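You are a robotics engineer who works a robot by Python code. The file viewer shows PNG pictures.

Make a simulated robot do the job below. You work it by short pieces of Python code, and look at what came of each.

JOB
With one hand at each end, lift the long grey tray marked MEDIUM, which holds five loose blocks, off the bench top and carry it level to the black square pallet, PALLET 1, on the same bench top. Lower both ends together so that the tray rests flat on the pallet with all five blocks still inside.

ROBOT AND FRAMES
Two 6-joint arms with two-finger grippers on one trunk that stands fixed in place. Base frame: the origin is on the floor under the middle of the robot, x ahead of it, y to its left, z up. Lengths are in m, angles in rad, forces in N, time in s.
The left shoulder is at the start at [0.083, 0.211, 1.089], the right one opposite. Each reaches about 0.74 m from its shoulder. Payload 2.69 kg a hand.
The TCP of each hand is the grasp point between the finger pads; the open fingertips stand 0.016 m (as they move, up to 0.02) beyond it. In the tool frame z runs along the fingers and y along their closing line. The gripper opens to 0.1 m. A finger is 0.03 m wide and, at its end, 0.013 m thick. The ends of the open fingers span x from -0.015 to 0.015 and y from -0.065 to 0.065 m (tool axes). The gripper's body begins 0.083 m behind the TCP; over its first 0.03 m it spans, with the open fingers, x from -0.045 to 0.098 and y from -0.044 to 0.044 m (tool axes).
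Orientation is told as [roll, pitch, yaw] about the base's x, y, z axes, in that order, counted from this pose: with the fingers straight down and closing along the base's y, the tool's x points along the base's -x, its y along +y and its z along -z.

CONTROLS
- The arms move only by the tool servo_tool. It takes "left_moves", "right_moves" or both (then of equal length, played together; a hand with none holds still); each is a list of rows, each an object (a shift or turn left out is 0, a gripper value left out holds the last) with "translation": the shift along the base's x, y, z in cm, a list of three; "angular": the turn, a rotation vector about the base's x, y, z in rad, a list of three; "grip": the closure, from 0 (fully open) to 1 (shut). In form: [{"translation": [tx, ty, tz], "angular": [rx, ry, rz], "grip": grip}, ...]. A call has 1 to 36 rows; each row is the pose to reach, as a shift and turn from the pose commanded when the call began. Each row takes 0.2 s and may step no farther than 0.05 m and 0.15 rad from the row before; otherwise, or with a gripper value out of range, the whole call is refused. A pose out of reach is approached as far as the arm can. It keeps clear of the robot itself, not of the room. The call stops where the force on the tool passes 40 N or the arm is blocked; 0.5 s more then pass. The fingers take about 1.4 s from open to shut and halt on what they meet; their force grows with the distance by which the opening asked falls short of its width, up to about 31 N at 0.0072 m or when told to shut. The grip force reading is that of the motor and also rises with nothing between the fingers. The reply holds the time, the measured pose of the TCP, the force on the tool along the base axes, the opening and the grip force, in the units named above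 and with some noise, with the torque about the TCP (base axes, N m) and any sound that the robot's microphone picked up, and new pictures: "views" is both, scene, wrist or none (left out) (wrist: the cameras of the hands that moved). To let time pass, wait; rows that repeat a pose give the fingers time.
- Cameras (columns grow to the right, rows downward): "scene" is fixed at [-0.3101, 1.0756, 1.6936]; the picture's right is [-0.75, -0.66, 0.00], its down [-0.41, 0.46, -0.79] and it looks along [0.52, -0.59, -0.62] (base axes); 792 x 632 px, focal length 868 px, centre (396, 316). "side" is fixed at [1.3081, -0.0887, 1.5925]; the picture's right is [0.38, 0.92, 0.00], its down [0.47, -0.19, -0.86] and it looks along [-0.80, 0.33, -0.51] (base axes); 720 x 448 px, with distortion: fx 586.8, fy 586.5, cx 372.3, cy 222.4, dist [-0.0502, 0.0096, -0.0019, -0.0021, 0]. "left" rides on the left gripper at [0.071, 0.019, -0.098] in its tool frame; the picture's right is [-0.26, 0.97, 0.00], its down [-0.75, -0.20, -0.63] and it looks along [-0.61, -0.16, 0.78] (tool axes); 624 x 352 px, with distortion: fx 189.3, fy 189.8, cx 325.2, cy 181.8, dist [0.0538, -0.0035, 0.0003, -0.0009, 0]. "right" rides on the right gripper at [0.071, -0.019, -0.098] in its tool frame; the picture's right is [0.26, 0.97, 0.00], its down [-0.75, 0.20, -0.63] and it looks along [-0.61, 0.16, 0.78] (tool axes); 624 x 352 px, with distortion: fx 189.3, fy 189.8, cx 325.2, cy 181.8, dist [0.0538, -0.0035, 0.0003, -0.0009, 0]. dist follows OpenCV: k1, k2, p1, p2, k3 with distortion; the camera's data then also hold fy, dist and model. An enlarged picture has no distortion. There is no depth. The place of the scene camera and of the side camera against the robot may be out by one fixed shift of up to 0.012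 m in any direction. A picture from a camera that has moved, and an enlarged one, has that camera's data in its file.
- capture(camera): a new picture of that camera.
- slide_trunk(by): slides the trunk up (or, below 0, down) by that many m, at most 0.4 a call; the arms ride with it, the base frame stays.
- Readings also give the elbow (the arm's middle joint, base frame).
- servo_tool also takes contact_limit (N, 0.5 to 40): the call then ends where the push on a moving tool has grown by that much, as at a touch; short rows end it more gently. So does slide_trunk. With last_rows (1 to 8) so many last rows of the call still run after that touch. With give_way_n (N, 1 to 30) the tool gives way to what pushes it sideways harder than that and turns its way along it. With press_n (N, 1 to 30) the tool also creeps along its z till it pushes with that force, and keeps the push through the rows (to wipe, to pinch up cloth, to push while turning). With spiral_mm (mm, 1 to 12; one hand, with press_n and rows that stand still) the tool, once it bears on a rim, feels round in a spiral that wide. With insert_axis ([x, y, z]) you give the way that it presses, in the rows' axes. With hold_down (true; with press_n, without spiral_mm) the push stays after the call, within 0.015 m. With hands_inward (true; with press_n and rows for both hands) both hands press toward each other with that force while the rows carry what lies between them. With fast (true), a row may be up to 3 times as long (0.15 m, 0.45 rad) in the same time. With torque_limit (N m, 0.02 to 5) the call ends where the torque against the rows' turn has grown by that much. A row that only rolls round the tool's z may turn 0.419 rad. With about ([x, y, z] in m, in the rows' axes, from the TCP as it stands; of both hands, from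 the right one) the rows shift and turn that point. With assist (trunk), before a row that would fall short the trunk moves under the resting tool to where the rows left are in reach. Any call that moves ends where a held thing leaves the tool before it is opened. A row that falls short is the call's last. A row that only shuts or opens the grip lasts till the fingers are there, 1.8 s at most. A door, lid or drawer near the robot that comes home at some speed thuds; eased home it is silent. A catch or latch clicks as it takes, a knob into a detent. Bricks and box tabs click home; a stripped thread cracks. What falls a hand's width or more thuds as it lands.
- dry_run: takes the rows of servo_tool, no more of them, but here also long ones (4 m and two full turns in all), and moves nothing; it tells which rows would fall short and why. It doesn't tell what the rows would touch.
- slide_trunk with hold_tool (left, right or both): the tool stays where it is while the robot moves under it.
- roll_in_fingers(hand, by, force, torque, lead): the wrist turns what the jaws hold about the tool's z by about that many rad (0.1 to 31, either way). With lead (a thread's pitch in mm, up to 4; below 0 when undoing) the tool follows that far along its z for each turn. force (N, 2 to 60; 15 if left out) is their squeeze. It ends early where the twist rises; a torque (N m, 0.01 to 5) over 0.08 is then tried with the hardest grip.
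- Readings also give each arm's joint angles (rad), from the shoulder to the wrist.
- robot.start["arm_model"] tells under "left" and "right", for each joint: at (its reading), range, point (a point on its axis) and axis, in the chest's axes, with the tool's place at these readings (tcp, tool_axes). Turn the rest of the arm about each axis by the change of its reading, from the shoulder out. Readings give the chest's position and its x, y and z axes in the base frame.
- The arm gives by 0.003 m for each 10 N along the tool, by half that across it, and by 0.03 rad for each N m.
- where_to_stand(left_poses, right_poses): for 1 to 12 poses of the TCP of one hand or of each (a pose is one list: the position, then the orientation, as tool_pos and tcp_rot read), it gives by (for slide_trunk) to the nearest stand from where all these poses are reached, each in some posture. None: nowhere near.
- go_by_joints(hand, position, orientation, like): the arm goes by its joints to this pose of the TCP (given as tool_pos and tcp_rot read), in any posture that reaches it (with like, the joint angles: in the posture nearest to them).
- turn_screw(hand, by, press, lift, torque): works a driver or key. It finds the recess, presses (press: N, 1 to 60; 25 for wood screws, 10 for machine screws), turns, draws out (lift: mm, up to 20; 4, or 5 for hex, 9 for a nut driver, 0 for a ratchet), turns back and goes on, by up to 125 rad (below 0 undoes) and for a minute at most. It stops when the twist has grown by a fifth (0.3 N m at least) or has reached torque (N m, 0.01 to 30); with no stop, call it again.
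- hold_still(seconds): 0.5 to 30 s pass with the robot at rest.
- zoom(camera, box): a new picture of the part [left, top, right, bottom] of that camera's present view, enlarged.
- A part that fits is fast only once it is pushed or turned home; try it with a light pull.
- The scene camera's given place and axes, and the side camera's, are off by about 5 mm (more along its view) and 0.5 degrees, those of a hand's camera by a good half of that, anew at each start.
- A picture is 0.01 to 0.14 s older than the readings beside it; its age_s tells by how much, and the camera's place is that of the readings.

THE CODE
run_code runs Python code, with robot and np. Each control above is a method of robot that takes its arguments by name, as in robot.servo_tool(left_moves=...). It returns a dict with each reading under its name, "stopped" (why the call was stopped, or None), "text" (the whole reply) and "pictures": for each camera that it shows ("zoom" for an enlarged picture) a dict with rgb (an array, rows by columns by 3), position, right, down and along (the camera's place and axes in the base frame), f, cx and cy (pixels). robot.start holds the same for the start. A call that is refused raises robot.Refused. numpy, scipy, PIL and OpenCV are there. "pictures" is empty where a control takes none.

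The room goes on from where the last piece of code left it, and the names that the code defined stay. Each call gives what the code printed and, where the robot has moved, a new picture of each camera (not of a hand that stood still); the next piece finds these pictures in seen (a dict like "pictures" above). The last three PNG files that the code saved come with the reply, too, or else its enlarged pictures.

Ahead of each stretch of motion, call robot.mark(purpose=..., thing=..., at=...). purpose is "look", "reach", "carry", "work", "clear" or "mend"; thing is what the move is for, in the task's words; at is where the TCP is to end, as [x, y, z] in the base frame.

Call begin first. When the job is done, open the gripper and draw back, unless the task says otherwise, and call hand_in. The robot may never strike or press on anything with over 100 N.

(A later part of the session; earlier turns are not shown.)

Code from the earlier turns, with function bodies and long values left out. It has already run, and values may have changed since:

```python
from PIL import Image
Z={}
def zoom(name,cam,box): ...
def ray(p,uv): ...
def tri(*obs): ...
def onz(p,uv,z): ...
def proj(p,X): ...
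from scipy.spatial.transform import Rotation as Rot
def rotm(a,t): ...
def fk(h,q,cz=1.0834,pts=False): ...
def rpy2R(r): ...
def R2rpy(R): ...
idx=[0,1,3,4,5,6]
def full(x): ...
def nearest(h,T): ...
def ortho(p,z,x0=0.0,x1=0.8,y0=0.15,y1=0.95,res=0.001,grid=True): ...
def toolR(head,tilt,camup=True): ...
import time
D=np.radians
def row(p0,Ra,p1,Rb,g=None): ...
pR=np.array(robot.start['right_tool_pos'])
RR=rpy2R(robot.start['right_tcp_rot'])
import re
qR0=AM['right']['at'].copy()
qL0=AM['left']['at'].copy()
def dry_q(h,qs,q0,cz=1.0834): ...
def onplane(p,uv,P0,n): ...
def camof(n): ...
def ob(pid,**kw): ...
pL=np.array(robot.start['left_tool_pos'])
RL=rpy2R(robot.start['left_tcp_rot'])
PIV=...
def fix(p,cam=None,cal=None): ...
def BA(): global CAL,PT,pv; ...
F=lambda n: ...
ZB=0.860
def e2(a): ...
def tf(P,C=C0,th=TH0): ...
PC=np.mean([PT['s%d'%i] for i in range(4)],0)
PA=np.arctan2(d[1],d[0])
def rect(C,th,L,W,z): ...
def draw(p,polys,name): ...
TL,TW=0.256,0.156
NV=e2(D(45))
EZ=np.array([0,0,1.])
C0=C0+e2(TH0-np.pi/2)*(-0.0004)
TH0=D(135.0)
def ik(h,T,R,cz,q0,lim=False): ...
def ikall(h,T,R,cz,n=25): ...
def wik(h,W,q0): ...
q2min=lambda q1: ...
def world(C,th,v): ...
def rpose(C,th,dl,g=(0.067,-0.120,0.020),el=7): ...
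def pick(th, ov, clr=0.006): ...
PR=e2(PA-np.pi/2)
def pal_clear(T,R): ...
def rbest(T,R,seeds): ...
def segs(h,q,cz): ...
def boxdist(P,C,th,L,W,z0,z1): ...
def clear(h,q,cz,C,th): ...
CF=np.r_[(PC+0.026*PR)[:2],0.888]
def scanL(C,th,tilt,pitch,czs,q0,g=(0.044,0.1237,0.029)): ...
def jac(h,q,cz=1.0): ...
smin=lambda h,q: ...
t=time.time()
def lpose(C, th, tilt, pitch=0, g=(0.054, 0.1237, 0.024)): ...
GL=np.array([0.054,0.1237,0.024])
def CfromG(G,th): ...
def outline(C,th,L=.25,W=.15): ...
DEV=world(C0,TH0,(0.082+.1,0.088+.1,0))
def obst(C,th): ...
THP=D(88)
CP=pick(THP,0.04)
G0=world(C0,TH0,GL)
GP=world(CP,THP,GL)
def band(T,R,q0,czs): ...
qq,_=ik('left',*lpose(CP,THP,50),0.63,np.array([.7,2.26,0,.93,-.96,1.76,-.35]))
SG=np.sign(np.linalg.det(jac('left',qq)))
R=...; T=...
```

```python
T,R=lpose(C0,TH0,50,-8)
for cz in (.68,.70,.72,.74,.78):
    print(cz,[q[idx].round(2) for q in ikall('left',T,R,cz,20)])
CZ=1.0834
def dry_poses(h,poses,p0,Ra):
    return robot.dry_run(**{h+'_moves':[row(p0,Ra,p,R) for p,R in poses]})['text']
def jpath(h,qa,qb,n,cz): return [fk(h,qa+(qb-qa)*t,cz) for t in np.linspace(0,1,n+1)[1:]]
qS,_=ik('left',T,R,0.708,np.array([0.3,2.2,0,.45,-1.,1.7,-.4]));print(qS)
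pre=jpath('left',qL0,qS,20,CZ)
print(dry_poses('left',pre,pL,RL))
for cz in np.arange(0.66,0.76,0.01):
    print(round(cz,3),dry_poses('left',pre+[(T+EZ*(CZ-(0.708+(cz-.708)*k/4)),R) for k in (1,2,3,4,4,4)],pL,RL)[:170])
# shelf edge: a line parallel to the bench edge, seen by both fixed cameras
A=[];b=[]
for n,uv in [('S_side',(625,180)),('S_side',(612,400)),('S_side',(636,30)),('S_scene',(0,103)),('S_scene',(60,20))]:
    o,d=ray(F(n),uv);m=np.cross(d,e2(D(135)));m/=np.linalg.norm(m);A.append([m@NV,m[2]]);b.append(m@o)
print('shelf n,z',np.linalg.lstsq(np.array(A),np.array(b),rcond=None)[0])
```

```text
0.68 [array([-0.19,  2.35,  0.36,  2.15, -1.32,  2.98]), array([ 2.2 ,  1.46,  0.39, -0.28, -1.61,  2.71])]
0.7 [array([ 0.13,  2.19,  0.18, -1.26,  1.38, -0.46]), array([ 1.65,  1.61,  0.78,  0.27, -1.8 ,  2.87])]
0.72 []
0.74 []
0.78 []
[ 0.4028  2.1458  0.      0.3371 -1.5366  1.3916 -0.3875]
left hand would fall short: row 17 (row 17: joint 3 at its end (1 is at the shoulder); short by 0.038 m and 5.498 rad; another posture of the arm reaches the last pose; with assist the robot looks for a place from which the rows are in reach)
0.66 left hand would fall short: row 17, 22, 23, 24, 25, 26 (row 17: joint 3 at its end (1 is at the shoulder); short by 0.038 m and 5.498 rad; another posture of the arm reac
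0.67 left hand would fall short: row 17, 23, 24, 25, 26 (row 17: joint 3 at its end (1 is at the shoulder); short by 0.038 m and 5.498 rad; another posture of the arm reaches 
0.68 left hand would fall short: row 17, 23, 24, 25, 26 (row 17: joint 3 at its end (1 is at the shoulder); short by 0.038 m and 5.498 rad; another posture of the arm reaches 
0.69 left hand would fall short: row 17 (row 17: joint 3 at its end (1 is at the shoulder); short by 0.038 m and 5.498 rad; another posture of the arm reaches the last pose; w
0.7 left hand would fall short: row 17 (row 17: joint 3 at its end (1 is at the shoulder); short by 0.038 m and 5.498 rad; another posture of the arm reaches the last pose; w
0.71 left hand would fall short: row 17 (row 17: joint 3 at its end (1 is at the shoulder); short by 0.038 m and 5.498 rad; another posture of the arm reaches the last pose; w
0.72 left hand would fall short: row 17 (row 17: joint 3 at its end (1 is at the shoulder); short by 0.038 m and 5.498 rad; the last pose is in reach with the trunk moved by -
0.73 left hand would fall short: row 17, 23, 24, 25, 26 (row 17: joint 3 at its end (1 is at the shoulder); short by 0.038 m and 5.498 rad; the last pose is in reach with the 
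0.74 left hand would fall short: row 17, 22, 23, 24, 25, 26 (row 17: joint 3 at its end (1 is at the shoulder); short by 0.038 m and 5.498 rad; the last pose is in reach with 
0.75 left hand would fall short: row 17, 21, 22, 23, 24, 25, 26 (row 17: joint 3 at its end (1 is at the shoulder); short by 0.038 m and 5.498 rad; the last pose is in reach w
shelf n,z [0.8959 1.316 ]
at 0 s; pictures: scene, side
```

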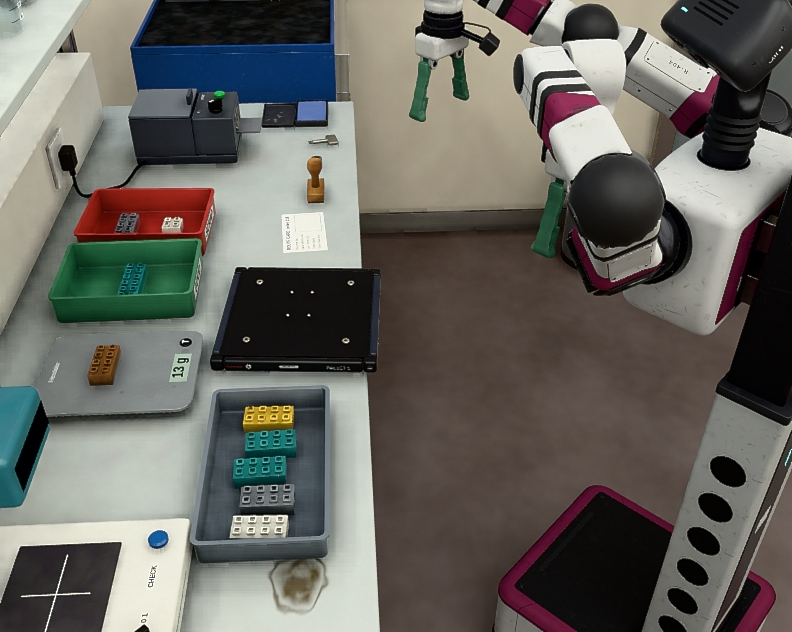

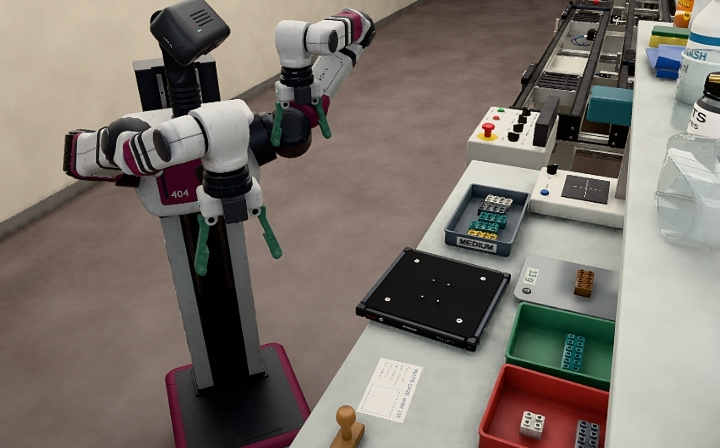

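```python
def rows_for(poses,p0,Ra,grips=None):
    out=[];prev=np.zeros(3)
    for k,(p,R) in enumerate(poses):
        v=Rot.from_matrix(R@Ra.T).as_rotvec();a=np.linalg.norm(v)
        if a>1e-6:
            alt=v/a*(a-2*np.pi)
            if np.linalg.norm(alt-prev)<np.linalg.norm(v-prev):v=alt
        prev=v;d={'translation':[float(x) for x in (p-p0)*100],'angular':[float(x) for x in v]}
        if grips is not None and grips[k] is not None:d['grip']=float(grips[k])
        out.append(d)
    return out
def dry_poses(h,poses,p0,Ra): return robot.dry_run(**{h+'_moves':rows_for(poses,p0,Ra)})['text']
def track(h,poses,cz,q0):
    Q=[];E=[];q=q0
    for p,R in poses:
        q,e=ik(h,p,R,cz,q);Q.append(q);E.append(e)
    return np.array(Q),np.array(E)
qLP=np.array([.63,2.3,0,.87,-.9,1.75,-.39]);qRP=np.array([1.6,-.2,0,1.2,-1.7,1.4,-2.1])
for dl,thf,czf in ((5,79,.87),(8,78,.88),(3,81,.87)):
    CP=pick(THP,0.042);czp=0.64
    print('==',dl,thf,czf,'finger-pallet',pal_clear(*rpose(CF,D(thf),D(dl),el=8)))
    A=CP+EZ*(czf-czp);S_=np.linspace(0,1,9)
    path=[(A+(CF-A)*np.array([s,s,0])+EZ*(CF[2]+0.025-A[2])*s**1.5,THP+(D(thf)-THP)*s) for s in S_]+[(CF,D(thf)),(CF-EZ*.007,D(thf))]
    QL,EL=track('left',[lpose(C,th,50,-5) for C,th in path],czf,qLP);QR,ER=track('right',[rpose(C,th,D(dl),el=8) for C,th in path],czf,qRP)
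    for (C,th),ql,qr,a,b in zip(path,QL,QR,EL,ER):
        print(C.round(3),ql[idx].round(2),round(smin('left',ql),3),qr[idx].round(2),round(qr[1]-q2min(qr[0]),3),round(a+b,4),clear('left',ql,czf,C,th)['tray'],clear('right',qr,czf,C,th))
# true limit of the right arm at the bench edge
for dl in (3,8):
  for czp in (0.62,0.64,0.66):
    qa,_=ik('right',*rpose(pick(THP,0.0),THP,D(dl),el=8),czp,qRP);ovs=np.arange(0.02,0.06,0.002)
    ps=jpath('right',qR0,qa,15,CZ)+[rpose(pick(THP,o)+EZ*(CZ-czp),THP,D(dl),el=8) for o in ovs]
    t=dry_poses('right',ps,pR,RR);m=re.search(r'\(row (\d+)',t);k=int(m.group(1));print(dl,czp,k,ovs[k-16].round(3),t[m.start():m.start()+85])
```

```text
== 5 79 0.87 finger-pallet 0.008642932033984668
[0.242 0.353 1.09 ] [ 0.82  2.23  1.04 -1.11  1.75 -0.27] 0.045 [ 1.74 -0.14  1.36 -1.94  1.32 -1.62] 0.023 0.0 (0.017, 'hand') {'tray': (0.056, 'hand'), 'bench': (0.255, 'elb')}
[0.276 0.354 1.082] [ 0.66  2.24  1.04 -1.01  1.62 -0.3 ] 0.045 [ 1.71 -0.12  1.28 -1.92  1.3  -1.71] 0.053 0.0 (0.017, 'hand') {'tray': (0.056, 'hand'), 'bench': (0.247, 'elb')}
[0.31  0.355 1.068] [ 0.51  2.24  1.05 -0.93  1.49 -0.32] 0.045 [ 1.67 -0.12  1.22 -1.91  1.28 -1.81] 0.077 0.0 (0.017, 'hand') {'tray': (0.056, 'hand'), 'bench': (0.238, 'elb')}
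[0.343 0.356 1.049] [ 0.35  2.24  1.06 -0.83  1.35 -0.36] 0.046 [ 1.62 -0.12  1.16 -1.91  1.25 -1.92] 0.096 0.0 (0.017, 'hand') {'tray': (0.056, 'hand'), 'bench': (0.228, 'hand')}
[0.377 0.357 1.027] [ 0.16  2.27  1.07 -0.7   1.2  -0.43] 0.048 [ 1.57 -0.12  1.08 -1.89  1.22 -2.03] 0.108 0.0 (0.017, 'hand') {'tray': (0.056, 'hand'), 'bench': (0.198, 'hand')}
[0.41  0.358 1.003] [-0.04  2.31  1.07 -0.52  1.06 -0.53] 0.05 [ 1.53 -0.12  0.99 -1.87  1.19 -2.15] 0.114 0.0 (0.017, 'hand') {'tray': (0.056, 'hand'), 'bench': (0.166, 'hand')}
[0.444 0.359 0.975] [-0.26  2.37  1.07 -0.3   0.92 -0.66] 0.052 [ 1.5  -0.12  0.88 -1.84  1.14 -2.29] 0.118 0.0 (0.017, 'hand') {'tray': (0.056, 'hand'), 'bench': (0.132, 'hand')}
[0.478 0.36  0.945] [-0.49  2.44  1.05 -0.03  0.82 -0.83] 0.053 [ 1.49 -0.12  0.73 -1.78  1.09 -2.46] 0.119 0.0 (0.017, 'hand') {'tray': (0.056, 'hand'), 'bench': (0.095, 'hand')}
[0.511 0.361 0.913] [-0.71  2.54  0.99  0.28  0.76 -1.02] 0.053 [ 1.51 -0.13  0.51 -1.68  1.04 -2.68] 0.112 0.0 (0.017, 'hand') {'tray': (0.056, 'hand'), 'bench': (0.057, 'hand')}
[0.511 0.361 0.888] [-0.71  2.51  1.1   0.31  0.66 -1.09] 0.058 [ 1.44 -0.15  0.55 -1.7   1.03 -2.7 ] 0.106 0.0 (0.017, 'hand') {'tray': (0.056, 'hand'), 'bench': (0.037, 'hand')}
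[0.511 0.361 0.881] [-0.72  2.51  1.13  0.33  0.64 -1.11] 0.058 [ 1.42 -0.15  0.55 -1.71  1.03 -2.71] 0.104 0.0 (0.017, 'hand') {'tray': (0.056, 'hand'), 'bench': (0.031, 'hand')}
== 8 78 0.88 finger-pallet 0.007578667050504473
[0.242 0.353 1.1  ] [ 0.82  2.23  1.04 -1.11  1.75 -0.27] 0.045 [ 1.74 -0.14  1.31 -1.88  1.31 -1.68] 0.024 0.0 (0.017, 'hand') {'tray': (0.055, 'hand'), 'bench': (0.256, 'elb')}
[0.276 0.354 1.092] [ 0.66  2.23  1.04 -1.02  1.62 -0.3 ] 0.045 [ 1.71 -0.12  1.24 -1.86  1.29 -1.78] 0.054 0.0 (0.017, 'hand') {'tray': (0.055, 'hand'), 'bench': (0.248, 'elb')}
[0.31  0.355 1.077] [ 0.52  2.23  1.05 -0.94  1.49 -0.32] 0.045 [ 1.67 -0.12  1.18 -1.85  1.28 -1.87] 0.076 0.0 (0.017, 'hand') {'tray': (0.055, 'hand'), 'bench': (0.239, 'elb')}
[0.343 0.356 1.057] [ 0.36  2.23  1.07 -0.84  1.35 -0.36] 0.046 [ 1.62 -0.12  1.12 -1.85  1.26 -1.97] 0.096 0.0 (0.017, 'hand') {'tray': (0.055, 'hand'), 'bench': (0.229, 'fore')}
[0.377 0.357 1.034] [ 0.17  2.26  1.08 -0.7   1.2  -0.43] 0.047 [ 1.57 -0.12  1.05 -1.84  1.23 -2.09] 0.107 0.0 (0.017, 'hand') {'tray': (0.055, 'hand'), 'bench': (0.202, 'hand')}
[0.41  0.358 1.008] [-0.04  2.3   1.09 -0.52  1.05 -0.53] 0.05 [ 1.53 -0.12  0.96 -1.83  1.2  -2.21] 0.113 0.0 (0.017, 'hand') {'tray': (0.055, 'hand'), 'bench': (0.169, 'hand')}
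[0.444 0.359 0.979] [-0.27  2.36  1.08 -0.29  0.91 -0.68] 0.052 [ 1.5  -0.12  0.85 -1.8   1.16 -2.35] 0.117 0.0 (0.017, 'hand') {'tray': (0.055, 'hand'), 'bench': (0.134, 'hand')}
[0.478 0.36  0.947] [-0.5   2.44  1.07 -0.    0.8  -0.87] 0.054 [ 1.48 -0.13  0.7  -1.75  1.12 -2.52] 0.118 0.0 (0.017, 'hand') {'tray': (0.055, 'hand'), 'bench': (0.097, 'hand')}
[0.511 0.361 0.913] [-0.73  2.53  1.02  0.33  0.74 -1.08] 0.054 [ 1.5  -0.13  0.47 -1.65  1.06 -2.74] 0.11 0.0 (0.017, 'hand') {'tray': (0.055, 'hand'), 'bench': (0.057, 'hand')}
[0.511 0.361 0.888] [-0.74  2.52  1.13  0.37  0.64 -1.15] 0.058 [ 1.44 -0.15  0.51 -1.67  1.06 -2.77] 0.104 0.0 (0.017, 'hand') {'tray': (0.055, 'hand'), 'bench': (0.037, 'hand')}
[0.511 0.361 0.881] [-0.74  2.51  1.15  0.39  0.62 -1.18] 0.059 [ 1.42 -0.15  0.51 -1.67  1.06 -2.78] 0.102 0.0 (0.017, 'hand') {'tray': (0.055, 'hand'), 'bench': (0.031, 'hand')}
== 3 81 0.87 finger-pallet 0.010416685812102033
[0.242 0.353 1.09 ] [ 0.82  2.23  1.04 -1.11  1.75 -0.27] 0.045 [ 1.74 -0.14  1.39 -1.98  1.33 -1.57] 0.022 0.0 (0.017, 'hand') {'tray': (0.056, 'hand'), 'bench': (0.257, 'elb')}
[0.276 0.354 1.082] [ 0.66  2.24  1.04 -1.02  1.63 -0.29] 0.045 [ 1.71 -0.12  1.31 -1.96  1.31 -1.68] 0.052 0.0 (0.017, 'hand') {'tray': (0.056, 'hand'), 'bench': (0.249, 'elb')}
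[0.31  0.355 1.068] [ 0.52  2.23  1.05 -0.94  1.5  -0.31] 0.045 [ 1.66 -0.12  1.24 -1.95  1.28 -1.78] 0.075 0.0 (0.017, 'hand') {'tray': (0.056, 'hand'), 'bench': (0.239, 'elb')}
[0.343 0.356 1.049] [ 0.37  2.24  1.07 -0.85  1.36 -0.34] 0.046 [ 1.62 -0.12  1.17 -1.93  1.25 -1.89] 0.095 0.0 (0.017, 'hand') {'tray': (0.056, 'hand'), 'bench': (0.228, 'hand')}
[0.377 0.357 1.027] [ 0.19  2.26  1.08 -0.73  1.21 -0.4 ] 0.048 [ 1.57 -0.12  1.09 -1.91  1.22 -2.02] 0.107 0.0 (0.017, 'hand') {'tray': (0.056, 'hand'), 'bench': (0.197, 'hand')}
[0.41  0.358 1.003] [-0.02  2.3   1.09 -0.57  1.06 -0.49] 0.05 [ 1.54 -0.12  0.99 -1.89  1.18 -2.15] 0.113 0.0 (0.017, 'hand') {'tray': (0.056, 'hand'), 'bench': (0.165, 'hand')}
[0.444 0.359 0.975] [-0.23  2.36  1.08 -0.35  0.92 -0.61] 0.052 [ 1.51 -0.12  0.86 -1.84  1.13 -2.3 ] 0.117 0.0 (0.017, 'hand') {'tray': (0.056, 'hand'), 'bench': (0.13, 'hand')}
[0.478 0.36  0.945] [-0.45  2.43  1.07 -0.09  0.8  -0.77] 0.054 [ 1.5  -0.12  0.69 -1.77  1.08 -2.48] 0.117 0.0 (0.017, 'hand') {'tray': (0.056, 'hand'), 'bench': (0.094, 'hand')}
[0.511 0.361 0.913] [-0.68  2.52  1.03  0.22  0.73 -0.96] 0.055 [ 1.54 -0.12  0.44 -1.65  1.03 -2.73] 0.107 0.0 (0.017, 'hand') {'tray': (0.056, 'hand'), 'bench': (0.055, 'hand')}
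[0.511 0.361 0.888] [-0.68  2.5   1.13  0.24  0.63 -1.02] 0.058 [ 1.47 -0.14  0.48 -1.67  1.02 -2.75] 0.102 0.0 (0.017, 'hand') {'tray': (0.056, 'hand'), 'bench': (0.034, 'hand')}
[0.511 0.361 0.881] [-0.68  2.49  1.16  0.25  0.6  -1.04] 0.058 [ 1.45 -0.15  0.49 -1.67  1.02 -2.76] 0.1 0.0 (0.017, 'hand') {'tray': (0.056, 'hand'), 'bench': (0.029, 'hand')}
3 0.62 34 0.056 (row 34: the arm would meet the robot's body; short by 0.004 m and 0.0 rad; no clear 
3 0.64 33 0.054 (row 33: the arm would meet the robot's body; short by 0.003 m and 0.0 rad; no clear 
3 0.66 31 0.05 (row 31: the arm would meet the robot's body; short by 0.003 m and 0.0 rad; no clear 
8 0.62 34 0.056 (row 34: the arm would meet the robot's body; short by 0.004 m and 0.0 rad; no clear 
8 0.64 34 0.056 (row 34: the arm would meet the robot's body; short by 0.005 m and 0.0 rad; no clear 
8 0.66 32 0.052 (row 32: the arm would meet the robot's body; short by 0.004 m and 0.0 rad; no clear
at 0 s; pictures: scene, side
```

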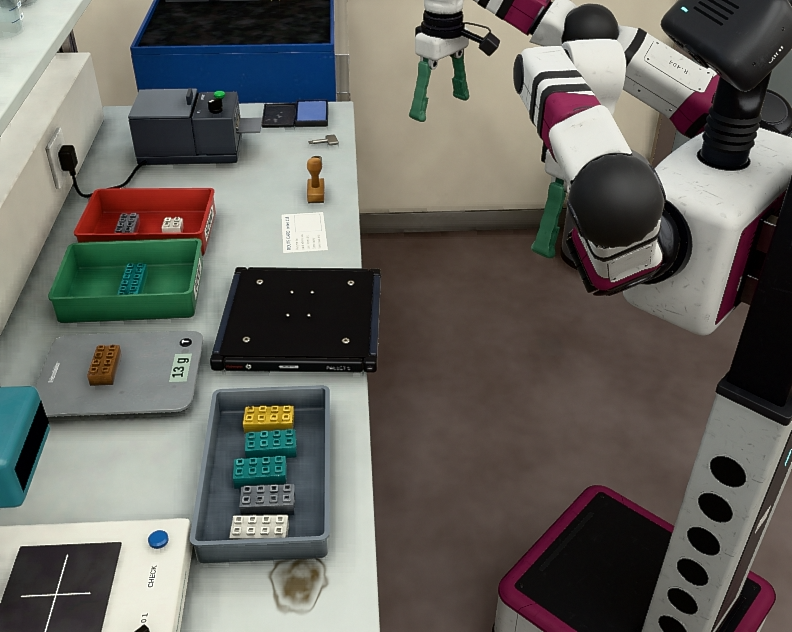

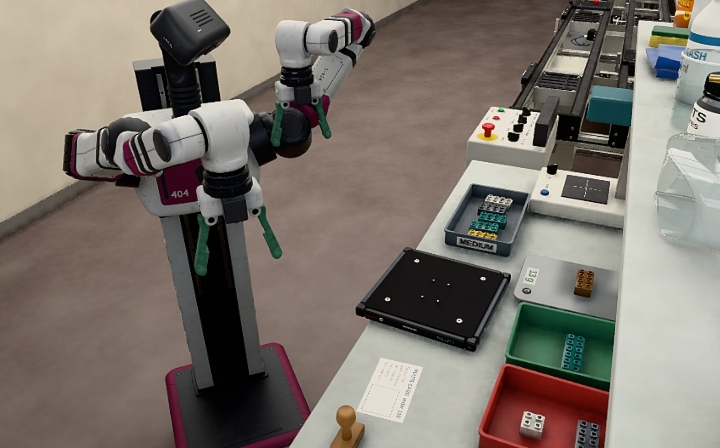

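```python
for a,b in [((198,291),(520,304)),((201,240),(505,357))]:
    X,e=tri((F('S_scene'),a),(F('S_side'),b));print('green bin rim',X,e,'behind pallet centre',(X-PC)@e2(PA),(X-PC)@PR)
THF=D(80);DL=D(4);CZP=0.635;CZS=0.714
print('tray far right corner',(world(CF,THF,(.078,.128,0))-PC)@e2(PA),(world(CF,THF,(.078,.128,0))-PC)@PR)
GL=np.array([0.0555,0.1237,0.025]);CP=pick(THP,0.046)
T,R=lpose(C0,TH0,50,-6,GL)
for o in band(T,R,qS,np.arange(.69,.74,.004)):print(round(o[0],3),o[1][idx].round(2),round(o[2],4))
qS,e=ik('left',T,R,CZS,qS);print(qS,e)
Tr,Rr=rpose(CP,THP,DL,el=8);qRr,e=ik('right',Tr-0.05*e2(THP+DL),Rr,CZP,qRP);print(qRr,e)
def ease(n,a=0.2):
    t=(np.arange(n)+.5)/n;v=np.clip(np.minimum(t,1-t)/a,0,1);return np.cumsum(v)/v.sum()
def steps(rows):
    t=np.array([[0,0,0]]+[r['translation'] for r in rows]);a=np.array([[0,0,0]]+[r['angular'] for r in rows])
    return np.linalg.norm(np.diff(t,axis=0),axis=1).max(),np.linalg.norm(np.diff(a,axis=0),axis=1).max()
s_=ease(36,0.12)
PLs=[fk('left',qL0+(qS-qL0)*s,CZ) for s in s_];PRs=[fk('right',qR0+(qRr-qR0)*s,CZ) for s in s_]
Lrows=rows_for(PLs,*fk('left',qL0,CZ),grips=0.78*s_);Rrows=rows_for(PRs,*fk('right',qR0,CZ),grips=0.33*s_)
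print(steps(Lrows),steps(Rrows))
print(np.array([np.r_[a[0],b[0]] for a,b in zip(PLs,PRs)])[3::4])
print(robot.dry_run(left_moves=Lrows,right_moves=Rrows)['text'])
```

```text
green bin rim [0.6234 0.4787 0.9091] [0.0052, 0.0052] behind pallet centre 0.16203666679949597 0.010295438752238581
green bin rim [0.7318 0.3807 0.908 ] [0.0, 0.0] behind pallet centre 0.17992643106536507 0.155290861853589
tray far right corner 0.1485181932459377 0.005742994422612598
0.71 [ 0.26  2.16  0.23 -1.35  1.38 -0.46] 0.0083
0.714 [ 0.4   2.13  0.31 -1.5   1.39 -0.42] 0.0094
0.718 [ 0.55  2.1   0.37 -1.66  1.42 -0.4 ] 0.0089
0.722 [ 0.75  2.06  0.44 -1.85  1.46 -0.38] 0.0062
[ 0.4039  2.1326  0.      0.3067 -1.5036  1.3947 -0.425 ] 1.0387067687388408e-15
[ 1.707  -0.0267  0.      1.4748 -1.8682  1.3786 -1.5362] 2.467281341797901e-16
(2.5611090994873424, 0.1301155226129686) (1.6077497100352311, 0.05378268281140662)
[[0.1791 0.2243 1.1267 0.542  0.0217 1.0996]
 [0.2472 0.2501 1.1766 0.5474 0.0639 1.1274]
 [0.3038 0.2983 1.2267 0.5405 0.104  1.16  ]
 [0.3437 0.3675 1.27   0.5209 0.1394 1.1955]
 [0.3624 0.4528 1.3004 0.4889 0.1677 1.2316]
 [0.3566 0.5466 1.3134 0.446  0.1868 1.2658]
 [0.3253 0.6388 1.3065 0.394  0.1951 1.296 ]
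 [0.2699 0.7188 1.2803 0.3356 0.1917 1.3199]
 [0.2371 0.7488 1.2624 0.3071 0.1861 1.3284]]
every row is in reach
at 0 s; pictures: scene, side
```

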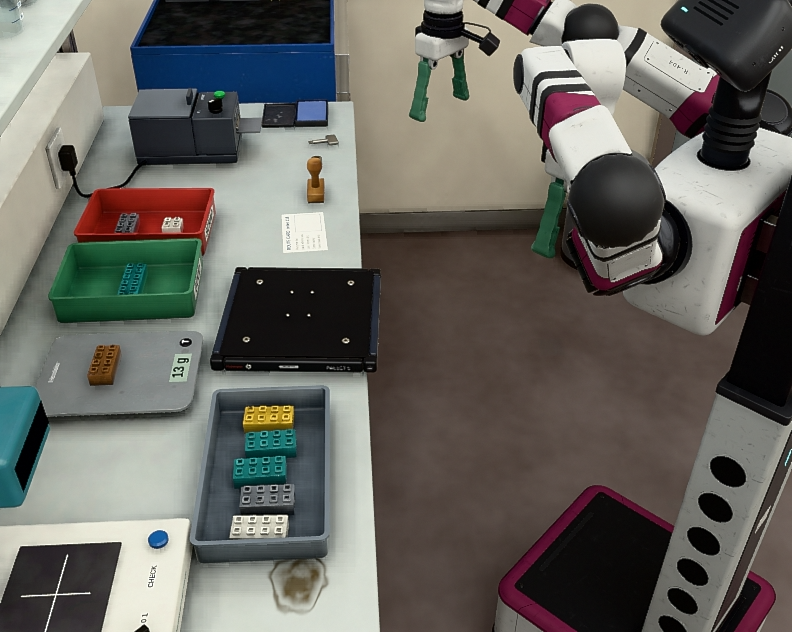

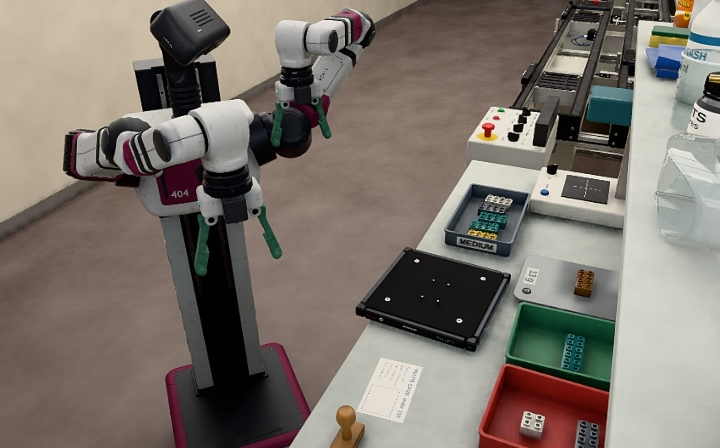

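```python
def sdet(q): return np.linalg.det(jac('left',q))*SG*1e4
for cz in (0.714,):
  for th in (130,122,114,106,98,92,88):
    print('th',th)
    for gx in np.arange(0.25,0.35,0.015):
        o=[]
        for gy in np.arange(0.60,0.76,0.005):
            C=CfromG(np.array([gx,gy]),D(th));T,R=lpose(C,D(th),50,-6,GL)
            W=T-0.205*R[:,2]-[.084,.21,cz+.005]
            if not .49<np.linalg.norm(W)<.55:continue
            q,e=ik('left',T,R,cz,np.array([0.3,2.2,0,.45,-1.2,1.6,-.6]))
            if e<1e-5 and q[3]>0.15 and sdet(q)>0:o.append((gy,smin('left',q),q,obst(C,D(th))))
        if o:
            b=max(o,key=lambda a:a[1]);print('  gx',round(gx,3),'gy',round(o[0][0],3),round(o[-1][0],3),'best',round(b[0],3),round(b[1],4),b[2][idx].round(2),np.round(b[3],3))
```

```text
th 130
  gx 0.25 gy 0.74 0.75 best 0.745 0.0094 [ 0.56  2.11  0.37 -1.59  1.44 -0.47] [0.066 0.007]
  gx 0.265 gy 0.73 0.75 best 0.74 0.0108 [ 0.49  2.11  0.4  -1.53  1.42 -0.42] [ 0.053 -0.   ]
  gx 0.28 gy 0.725 0.745 best 0.735 0.0125 [ 0.39  2.12  0.42 -1.45  1.39 -0.38] [0.039 0.003]
  gx 0.295 gy 0.71 0.74 best 0.725 0.0145 [ 0.39  2.12  0.5  -1.46  1.38 -0.3 ] [0.022 0.02 ]
  gx 0.31 gy 0.705 0.735 best 0.72 0.017 [ 0.25  2.15  0.5  -1.34  1.34 -0.27] [0.008 0.033]
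  gx 0.325 gy 0.7 0.73 best 0.705 0.0201 [ 0.28  2.15  0.6  -1.39  1.34 -0.17] [-0.013  0.055]
  gx 0.34 gy 0.69 0.725 best 0.69 0.0237 [ 0.26  2.17  0.67 -1.38  1.32 -0.09] [-0.034  0.076]
th 122
  gx 0.25 gy 0.73 0.735 best 0.735 0.008 [ 0.51  2.11  0.28 -1.45  1.49 -0.65] [0.059 0.014]
  gx 0.265 gy 0.72 0.735 best 0.73 0.0093 [ 0.5   2.11  0.34 -1.44  1.47 -0.59] [0.046 0.007]
  gx 0.28 gy 0.715 0.73 best 0.725 0.0107 [ 0.44  2.11  0.37 -1.39  1.44 -0.54] [0.032 0.013]
  gx 0.295 gy 0.705 0.73 best 0.72 0.0123 [ 0.35  2.12  0.4  -1.31  1.41 -0.5 ] [0.018 0.025]
  gx 0.31 gy 0.695 0.725 best 0.71 0.0144 [ 0.37  2.12  0.48 -1.34  1.4  -0.42] [0.001 0.042]
  gx 0.325 gy 0.685 0.72 best 0.7 0.0169 [ 0.33  2.13  0.54 -1.32  1.37 -0.35] [-0.016  0.058]
  gx 0.34 gy 0.68 0.715 best 0.69 0.0199 [ 0.27  2.14  0.59 -1.27  1.34 -0.29] [-0.034  0.075]
th 114
  gx 0.25 gy 0.715 0.72 best 0.715 0.0075 [ 0.77  2.08  0.34 -1.61  1.6  -0.73] [0.049 0.028]
  gx 0.265 gy 0.71 0.72 best 0.715 0.0083 [ 0.55  2.1   0.3  -1.39  1.54 -0.72] [0.039 0.022]
  gx 0.28 gy 0.705 0.715 best 0.71 0.0095 [ 0.52  2.09  0.36 -1.38  1.52 -0.67] [0.026 0.029]
  gx 0.295 gy 0.695 0.715 best 0.705 0.0109 [ 0.45  2.1   0.39 -1.31  1.48 -0.62] [0.012 0.04 ]
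  gx 0.31 gy 0.685 0.71 best 0.7 0.0126 [ 0.36  2.11  0.42 -1.23  1.45 -0.59] [-0.001  0.051]
  gx 0.325 gy 0.675 0.705 best 0.69 0.0147 [ 0.37  2.11  0.5  -1.25  1.42 -0.51] [-0.019  0.066]
  gx 0.34 gy 0.665 0.7 best 0.68 0.0172 [ 0.33  2.11  0.56 -1.22  1.39 -0.45] [-0.036  0.081]
th 106
  gx 0.25 gy 0.695 0.7 best 0.695 0.0068 [ 0.89  2.07  0.35 -1.64  1.69 -0.83] [0.044 0.048]
  gx 0.265 gy 0.69 0.7 best 0.695 0.0078 [ 0.68  2.08  0.32 -1.44  1.64 -0.82] [0.034 0.045]
  gx 0.28 gy 0.685 0.695 best 0.69 0.0084 [ 0.68  2.07  0.38 -1.44  1.61 -0.76] [0.02  0.051]
  gx 0.295 gy 0.68 0.695 best 0.69 0.0097 [ 0.43  2.09  0.34 -1.2   1.55 -0.77] [0.011 0.056]
  gx 0.31 gy 0.675 0.69 best 0.685 0.0113 [ 0.36  2.1   0.37 -1.14  1.51 -0.73] [-0.003  0.064]
  gx 0.325 gy 0.665 0.69 best 0.675 0.0132 [ 0.41  2.09  0.47 -1.19  1.49 -0.65] [-0.02   0.078]
  gx 0.34 gy 0.65 0.685 best 0.67 0.0155 [ 0.28  2.11  0.48 -1.08  1.44 -0.62] [-0.034  0.087]
th 98
  gx 0.25 gy 0.68 0.68 best 0.68 0.0054 [ 0.55  2.11  0.18 -1.25  1.73 -1.01] [0.047 0.064]
  gx 0.265 gy 0.675 0.675 best 0.675 0.0075 [ 0.69  2.08  0.3  -1.37  1.72 -0.93] [0.033 0.068]
  gx 0.28 gy 0.67 0.675 best 0.67 0.008 [ 0.72  2.06  0.37 -1.4   1.7  -0.86] [0.02  0.074]
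  gx 0.295 gy 0.66 0.675 best 0.67 0.0092 [ 0.47  2.08  0.33 -1.17  1.63 -0.87] [0.01  0.076]
  gx 0.31 gy 0.655 0.67 best 0.665 0.0106 [ 0.42  2.08  0.38 -1.12  1.59 -0.83] [-0.004  0.083]
  gx 0.325 gy 0.645 0.67 best 0.66 0.0123 [ 0.34  2.09  0.41 -1.04  1.55 -0.79] [-0.017  0.09 ]
  gx 0.34 gy 0.635 0.665 best 0.65 0.0144 [ 0.37  2.09  0.49 -1.07  1.52 -0.72] [-0.035  0.102]
th 92
  gx 0.25 gy 0.655 0.655 best 0.655 0.0052 [ 1.1   2.04  0.39 -1.71  1.88 -0.96] [0.049 0.091]
  gx 0.265 gy 0.66 0.66 best 0.66 0.0071 [ 0.62  2.09  0.25 -1.26  1.77 -1.01] [0.037 0.085]
  gx 0.28 gy 0.655 0.66 best 0.655 0.0081 [ 0.68  2.07  0.34 -1.31  1.75 -0.95] [0.022 0.09 ]
  gx 0.295 gy 0.65 0.66 best 0.655 0.0087 [ 0.44  2.08  0.3  -1.08  1.69 -0.95] [0.012 0.091]
  gx 0.31 gy 0.64 0.655 best 0.65 0.0103 [ 0.41  2.08  0.36 -1.05  1.65 -0.91] [-0.001  0.096]
  gx 0.325 gy 0.635 0.655 best 0.645 0.0119 [ 0.34  2.09  0.4  -0.98  1.61 -0.87] [-0.015  0.102]
  gx 0.34 gy 0.62 0.65 best 0.635 0.014 [ 0.38  2.08  0.49 -1.02  1.57 -0.8 ] [-0.03   0.112]
th 88
  gx 0.25 gy 0.645 0.65 best 0.65 0.0066 [ 0.71  2.09  0.23 -1.32  1.85 -1.08] [0.065 0.097]
  gx 0.265 gy 0.65 0.65 best 0.65 0.0063 [ 0.54  2.09  0.22 -1.15  1.81 -1.08] [0.05  0.096]
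  gx 0.28 gy 0.645 0.65 best 0.645 0.0081 [ 0.62  2.07  0.31 -1.22  1.78 -1.  ] [0.034 0.101]
  gx 0.295 gy 0.64 0.645 best 0.64 0.0089 [ 0.62  2.06  0.38 -1.22  1.75 -0.95] [0.019 0.105]
  gx 0.31 gy 0.63 0.645 best 0.635 0.01 [ 0.57  2.05  0.42 -1.16  1.71 -0.9 ] [0.004 0.11 ]
  gx 0.325 gy 0.625 0.64 best 0.63 0.0118 [ 0.48  2.06  0.45 -1.07  1.66 -0.87] [-0.008  0.114]
  gx 0.34 gy 0.615 0.64 best 0.625 0.0139 [ 0.36  2.08  0.48 -0.97  1.6  -0.85] [-0.019  0.119]
at 0 s; pictures: none, as the robot has not moved
```

```python
ST=dict(robot.start)
def upd(r,show=True):
    global ST
    ST={**ST,**r}
    if show:print(r['text'])
    for h in ('left','right'):
        X,R=fk(h,np.array(ST[h+'_joint angles']),ST['chest position'][2])
        if show:print(h,'model err',X-ST[h+'_tool_pos'],Rot.from_matrix(R@rpy2R(ST[h+'_tcp_rot']).T).as_rotvec())
    return r
def cur(h): return np.array(ST[h+'_tool_pos']),rpy2R(ST[h+'_tcp_rot'])
TgL,RgL=lpose(C0,TH0,50,-6,GL)
robot.mark(purpose='reach',thing='far end of the long grey tray marked MEDIUM',at=[float(v) for v in TgL])
upd(robot.servo_tool(left_moves=Lrows,right_moves=Rrows))
CMD={'left':PLs[-1],'right':PRs[-1]};print(CMD['left'][0],R2rpy(CMD['left'][1]),CMD['right'][0],R2rpy(CMD['right'][1]))
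```

```text
time: 7.9
left_tool_pos: [0.2355, 0.7491, 1.2624]
left_tcp_rot: [-0.107, 0.872, -2.358]
left_ft_force: [0.4, -0.3, -0.1]
left_moment: [0.02, -0.01, 0.0]
left_finger_gap: 0.0211
left_gripper_force: 0.1
left_joint angles: [0.438, 2.129, 0.0, 0.325, -1.538, 1.401, -0.417]
left_elbow: [0.071, 0.4559, 1.2436]
right_tool_pos: [0.307, 0.1872, 1.3285]
right_tcp_rot: [1.431, 0.005, 0.035]
right_ft_force: [-0.9, -0.4, -0.2]
right_moment: [-0.04, 0.01, -0.01]
right_finger_gap: 0.067
right_gripper_force: 0.0
right_joint angles: [1.709, -0.026, 0.0, 1.471, -1.868, 1.377, -1.534]
right_elbow: [0.3546, -0.101, 1.1389]
left joints allow a turn about the tool's z of: [2.618, -3.316]
right joints allow a turn about the tool's z of: [4.538, -1.396]
trunk travel left (down, up): [-0.642, 0.298]
chest position: [0.0008, -0.0006, 1.0832]
chest axes: [[1.0, 0.0, -0.0001], [0.0, 1.0, -0.0003], [0.0001, 0.0003, 1.0]]
left model err [ 0.0016 -0.0012 -0.0002] [ 0.0004 -0.0001 -0.0011]
right model err [ 0.0006 -0.0008  0.0004] [ 0.0007 -0.0015 -0.0015]
[0.2371 0.7488 1.2624] [-0.1047  0.8727 -2.3562] [0.3071 0.1861 1.3284] [1.4312 0.     0.0349]
at 8 s; pictures: scene, right, left, side
```

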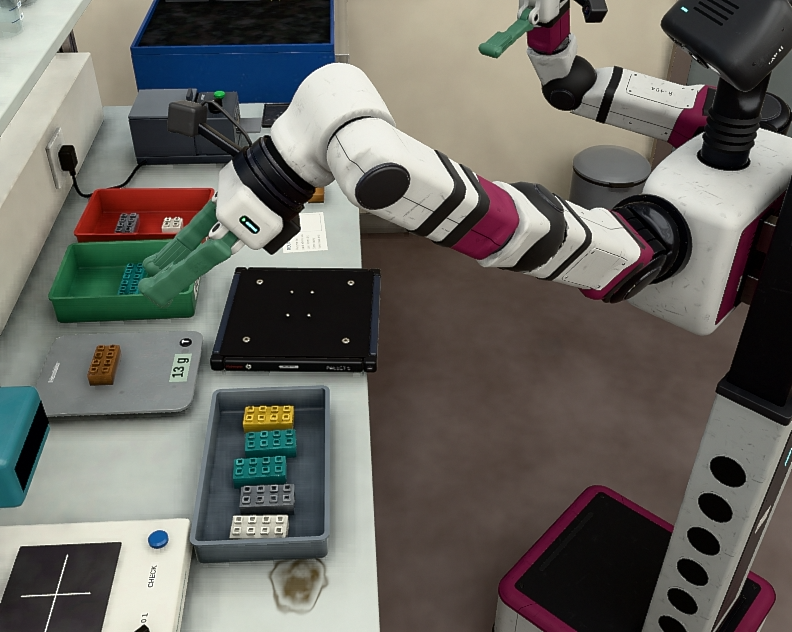

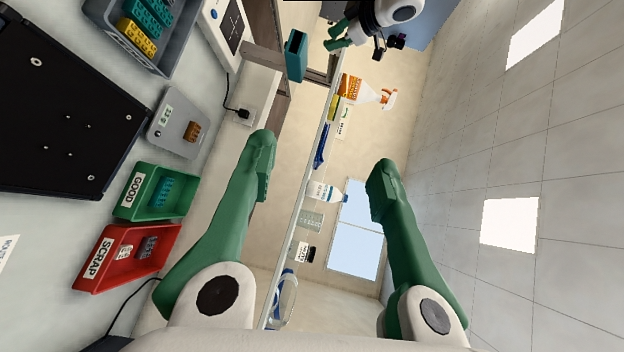

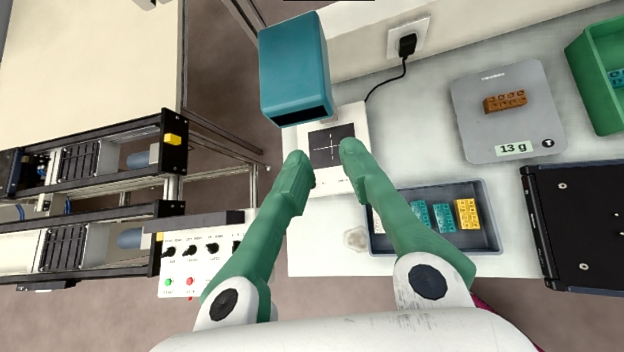

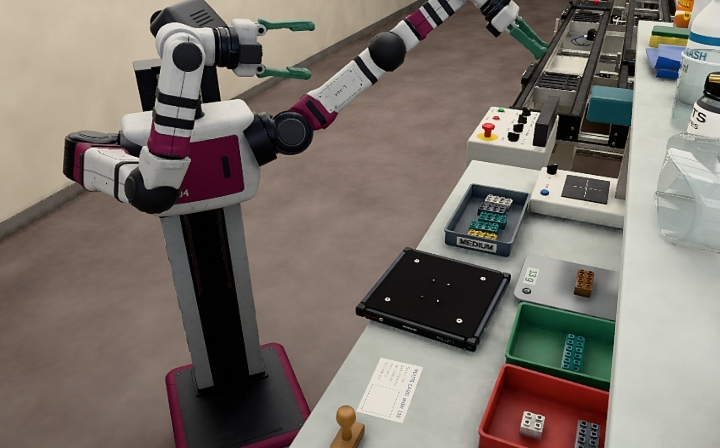

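```python
def zoom(name,cam,box):
    p=robot.zoom(camera=cam,box=box)['pictures']['zoom'];p['cam']=cam;Z[name]=p
    Image.fromarray(p['rgb']).save(name+'.png');return p
POSE1={h:cur(h) for h in('left','right')}
zoom('h1','side',[225,5,325,95]);zoom('h2','scene',[125,180,285,320]);zoom('h3','left',[250,120,420,240])
```

```text
at 8 s; pictures: h1.png, h2.png, h3.png
```

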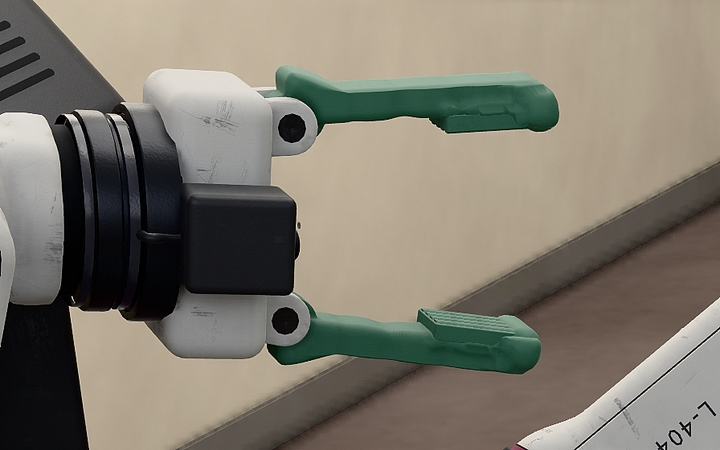

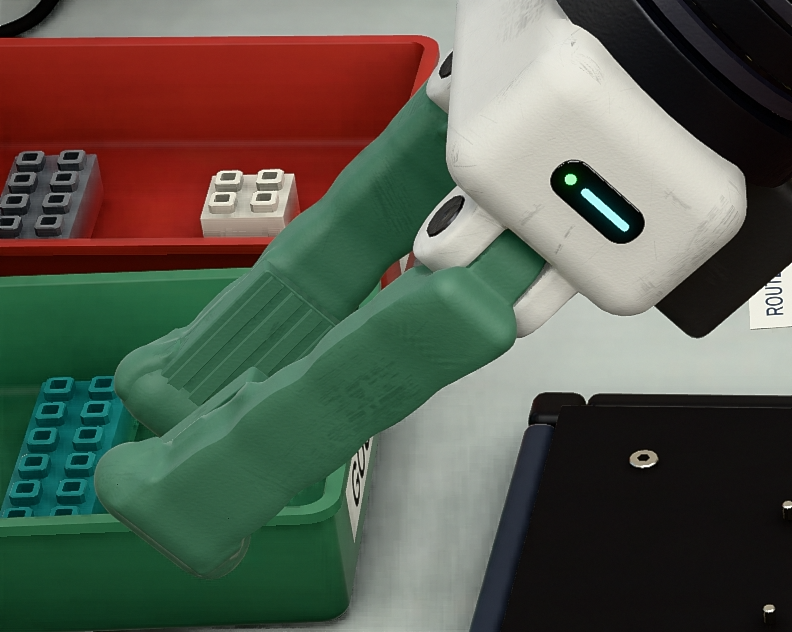

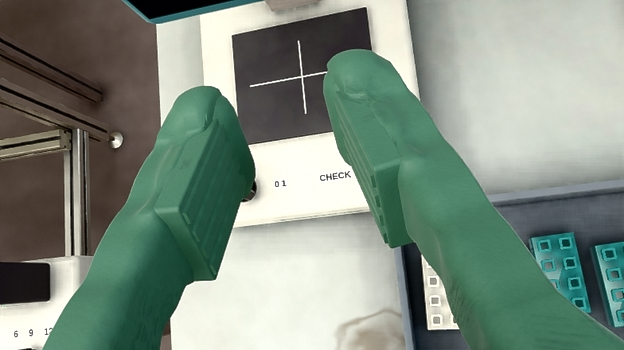

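```python
zoom('l2_tray','left',[360,170,510,265]);zoom('l2_pal','left',[510,150,624,300]);zoom('r2','right',[0,0,210,210])
```

```text
at 8 s; pictures: l2_tray.png, l2_pal.png, r2.png
```

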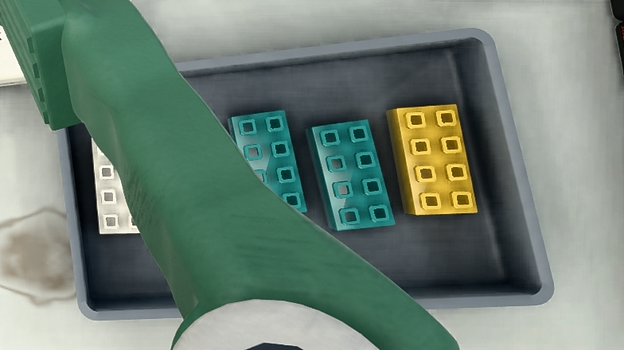

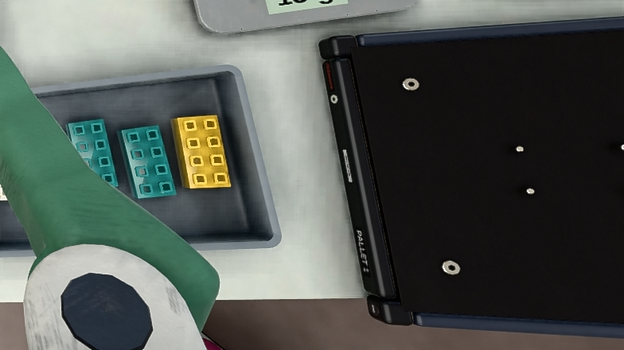

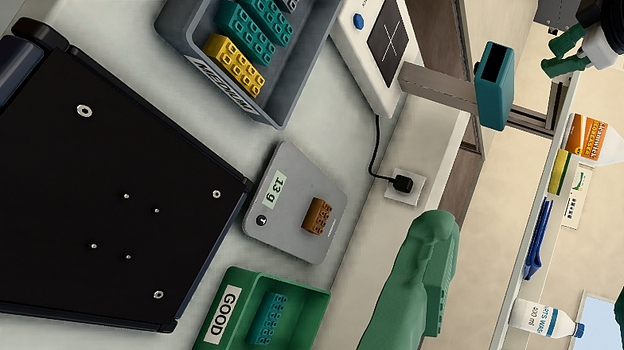

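```python
for k in seen: seen[k]['cam']=k;Z['A_'+k]=seen[k]
ob('y0',l2_tray=(415,121));ob('y1',l2_tray=(431,201));ob('y2',l2_tray=(445,118));ob('y3',l2_tray=(461,199));ob('t0',l2_tray=(275,124));ob('t2',l2_tray=(247,127));ob('w3',l2_tray=(111,222))
ob('s2',l2_pal=(411,84),r2=(216.5,194));ob('s3',l2_pal=(450.5,268),r2=(84.5,111));ob('s0',r2=(158.5,295))
ob('p2',l2_pal=(520,149),r2=(157,211));ob('p3',l2_pal=(530.5,191),r2=(126.5,196));ob('p1',r2=(94,246));ob('p0',r2=(128.5,257))
PIV+=[('h1',(291,128),*POSE1['right'],-1,1),('h1',(285,321),*POSE1['right'],-1,-1),('h2',(445,216),*POSE1['left'],1,-1)]
BA()
for k in ['s0','s1','s2','s3','p0','w0','w1','w2','w3','y2']:print(k,PT[k],tf(PT[k]))
def intool(h,n,uv,x,pose=None):
    p,R=pose or POSE1[h];return R.T@(onplane(F(n),uv,p+x*R[:,0],R[:,0])-p)
for uv in [(446,133),(527,129),(432,326),(516,335),(558,115),(540,352),(520,374),(400,361),(290,364)]:print('R',intool('right','h1',uv,-.0115))
for uv in [(268,272),(165,378),(265,378)]:print('L',intool('left','h2',uv,.0115))
for uv in [(181,214),(222,118),(373,170),(333,85)]:print('Lc',intool('left','h3',uv,.0115))
for uv in [(214,280),(250,165),(389,246)]:print('Lc-',intool('left','h3',uv,-.0115))
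X,e=tri((F('A_left'),(331,116)),(F('A_side'),(587,114)),(F('A_scene'),(49,423)));print('teal',X,e,X@NV)
```

```text
rms 0.5105328122700101 max 2.461593209169962 {'scene': array([ 0.0039,  0.0048, -0.0043,  0.0062,  0.0007, -0.0055]), 'side': array([-0.0037,  0.004 ,  0.0044, -0.0046, -0.0008,  0.0051]), 'left': array([-0.0017, -0.0003, -0.0029, -0.002 , -0.0018, -0.0004]), 'right': array([ 0.0007, -0.0015,  0.0005,  0.0026,  0.0033,  0.0035])} piv [ 0.0128  0.0321 -0.0748] sd [0.0009 0.0005 0.0013] [0.0005 0.0007 0.0014]
s0 [0.5959 0.3727 0.8832] [ 0.0313 -0.3974  0.8832]
s1 [0.4856 0.2773 0.8832] [-0.1142 -0.3861  0.8832]
s2 [0.5004 0.4831 0.8832] [ 0.0426 -0.2518  0.8832]
s3 [0.3899 0.3878 0.8832] [-0.1029 -0.2404  0.8832]
p0 [0.5329 0.3614 0.8876] [-0.0211 -0.3606  0.8876]
w0 [0.2509 0.7084 0.8865] [0.0272 0.0839 0.8865]
w1 [0.2154 0.6755 0.8866] [-0.0211  0.086   0.8866]
w2 [0.2399 0.7202 0.8866] [0.0279 0.1001 0.8866]
w3 [0.2045 0.6874 0.8865] [-0.0203  0.1022  0.8865]
y2 [0.3806 0.578  0.8865] [ 0.0258 -0.1     0.8865]
R [-0.0115  0.0324 -0.0209]
R [-0.0115  0.035   0.008 ]
R [-0.0115 -0.0333 -0.0218]
R [-0.0115 -0.036   0.0094]
R [-0.0115  0.0402  0.0188]
R [-0.0115 -0.0419  0.0189]
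R [-0.0115 -0.0499  0.012 ]
R [-0.0115 -0.0458 -0.0328]
R [-0.0115 -0.0473 -0.072 ]
L [ 0.0115  0.0158 -0.0231]
L [0.0115 0.0097 0.005 ]
L [ 0.0115 -0.029  -0.0268]
Lc [ 0.0115 -0.016  -0.0233]
Lc [ 0.0115 -0.011   0.0066]
Lc [ 0.0115  0.0192 -0.0219]
Lc [0.0115 0.0143 0.0097]
Lc- [-0.0115 -0.0183 -0.0192]
Lc- [-0.0115 -0.0122  0.0189]
Lc- [-0.0115  0.0192 -0.0185]
teal [0.3105 0.8557 1.1143] [0.0027, 0.0024, 0.0016] 0.8246506907224374
at 8 s; pictures: none, as the robot has not moved
```

```python
def trunk(by,**kw):
    z0=ST['chest position'][2];r=upd(robot.slide_trunk(by=float(by),**kw));dz=ST['chest position'][2]-z0
    for h in CMD:
        if kw.get('hold_tool') not in (h,'both'):CMD[h]=(CMD[h][0]+EZ*dz,CMD[h][1])
    return r
trunk(-0.323)
POSE2={h:cur(h) for h in('left','right')}
zoom('l3','left',[270,130,470,270]);zoom('s3','scene',[170,450,340,580]);zoom('i3','side',[465,150,565,230])
```

```text
time: 12.1
left_tool_pos: [0.2362, 0.7487, 0.9405]
left_tcp_rot: [-0.107, 0.872, -2.36]
left_ft_force: [0.8, -0.3, -0.5]
left_moment: [-0.01, 0.0, 0.03]
left_finger_gap: 0.0211
left_gripper_force: 0.1
left_joint angles: [0.435, 2.131, 0.0, 0.326, -1.534, 1.401, -0.415]
left_elbow: [0.0725, 0.4561, 0.9194]
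right_tool_pos: [0.3075, 0.1868, 1.007]
right_tcp_rot: [1.431, 0.003, 0.035]
right_ft_force: [-0.1, 0.2, -0.2]
right_moment: [0.0, -0.02, -0.02]
right_finger_gap: 0.067
right_gripper_force: 0.1
right_joint angles: [1.709, -0.026, 0.0, 1.47, -1.866, 1.375, -1.534]
right_elbow: [0.3564, -0.0993, 0.8142]
trunk travel left (down, up): [-0.319, 0.621]
chest position: [-0.0003, 0.0005, 0.7595]
chest axes: [[1.0, 0.0, -0.0001], [0.0, 1.0, -0.0002], [0.0001, 0.0002, 1.0]]
left model err [ 0.0012 -0.0014 -0.001 ] [ 0.001  -0.0013  0.0007]
right model err [-0.     -0.0004 -0.0014] [0.0022 0.0022 0.0002]
at 12 s; pictures: scene, right, left, side, l3.png, s3.png, i3.png
```

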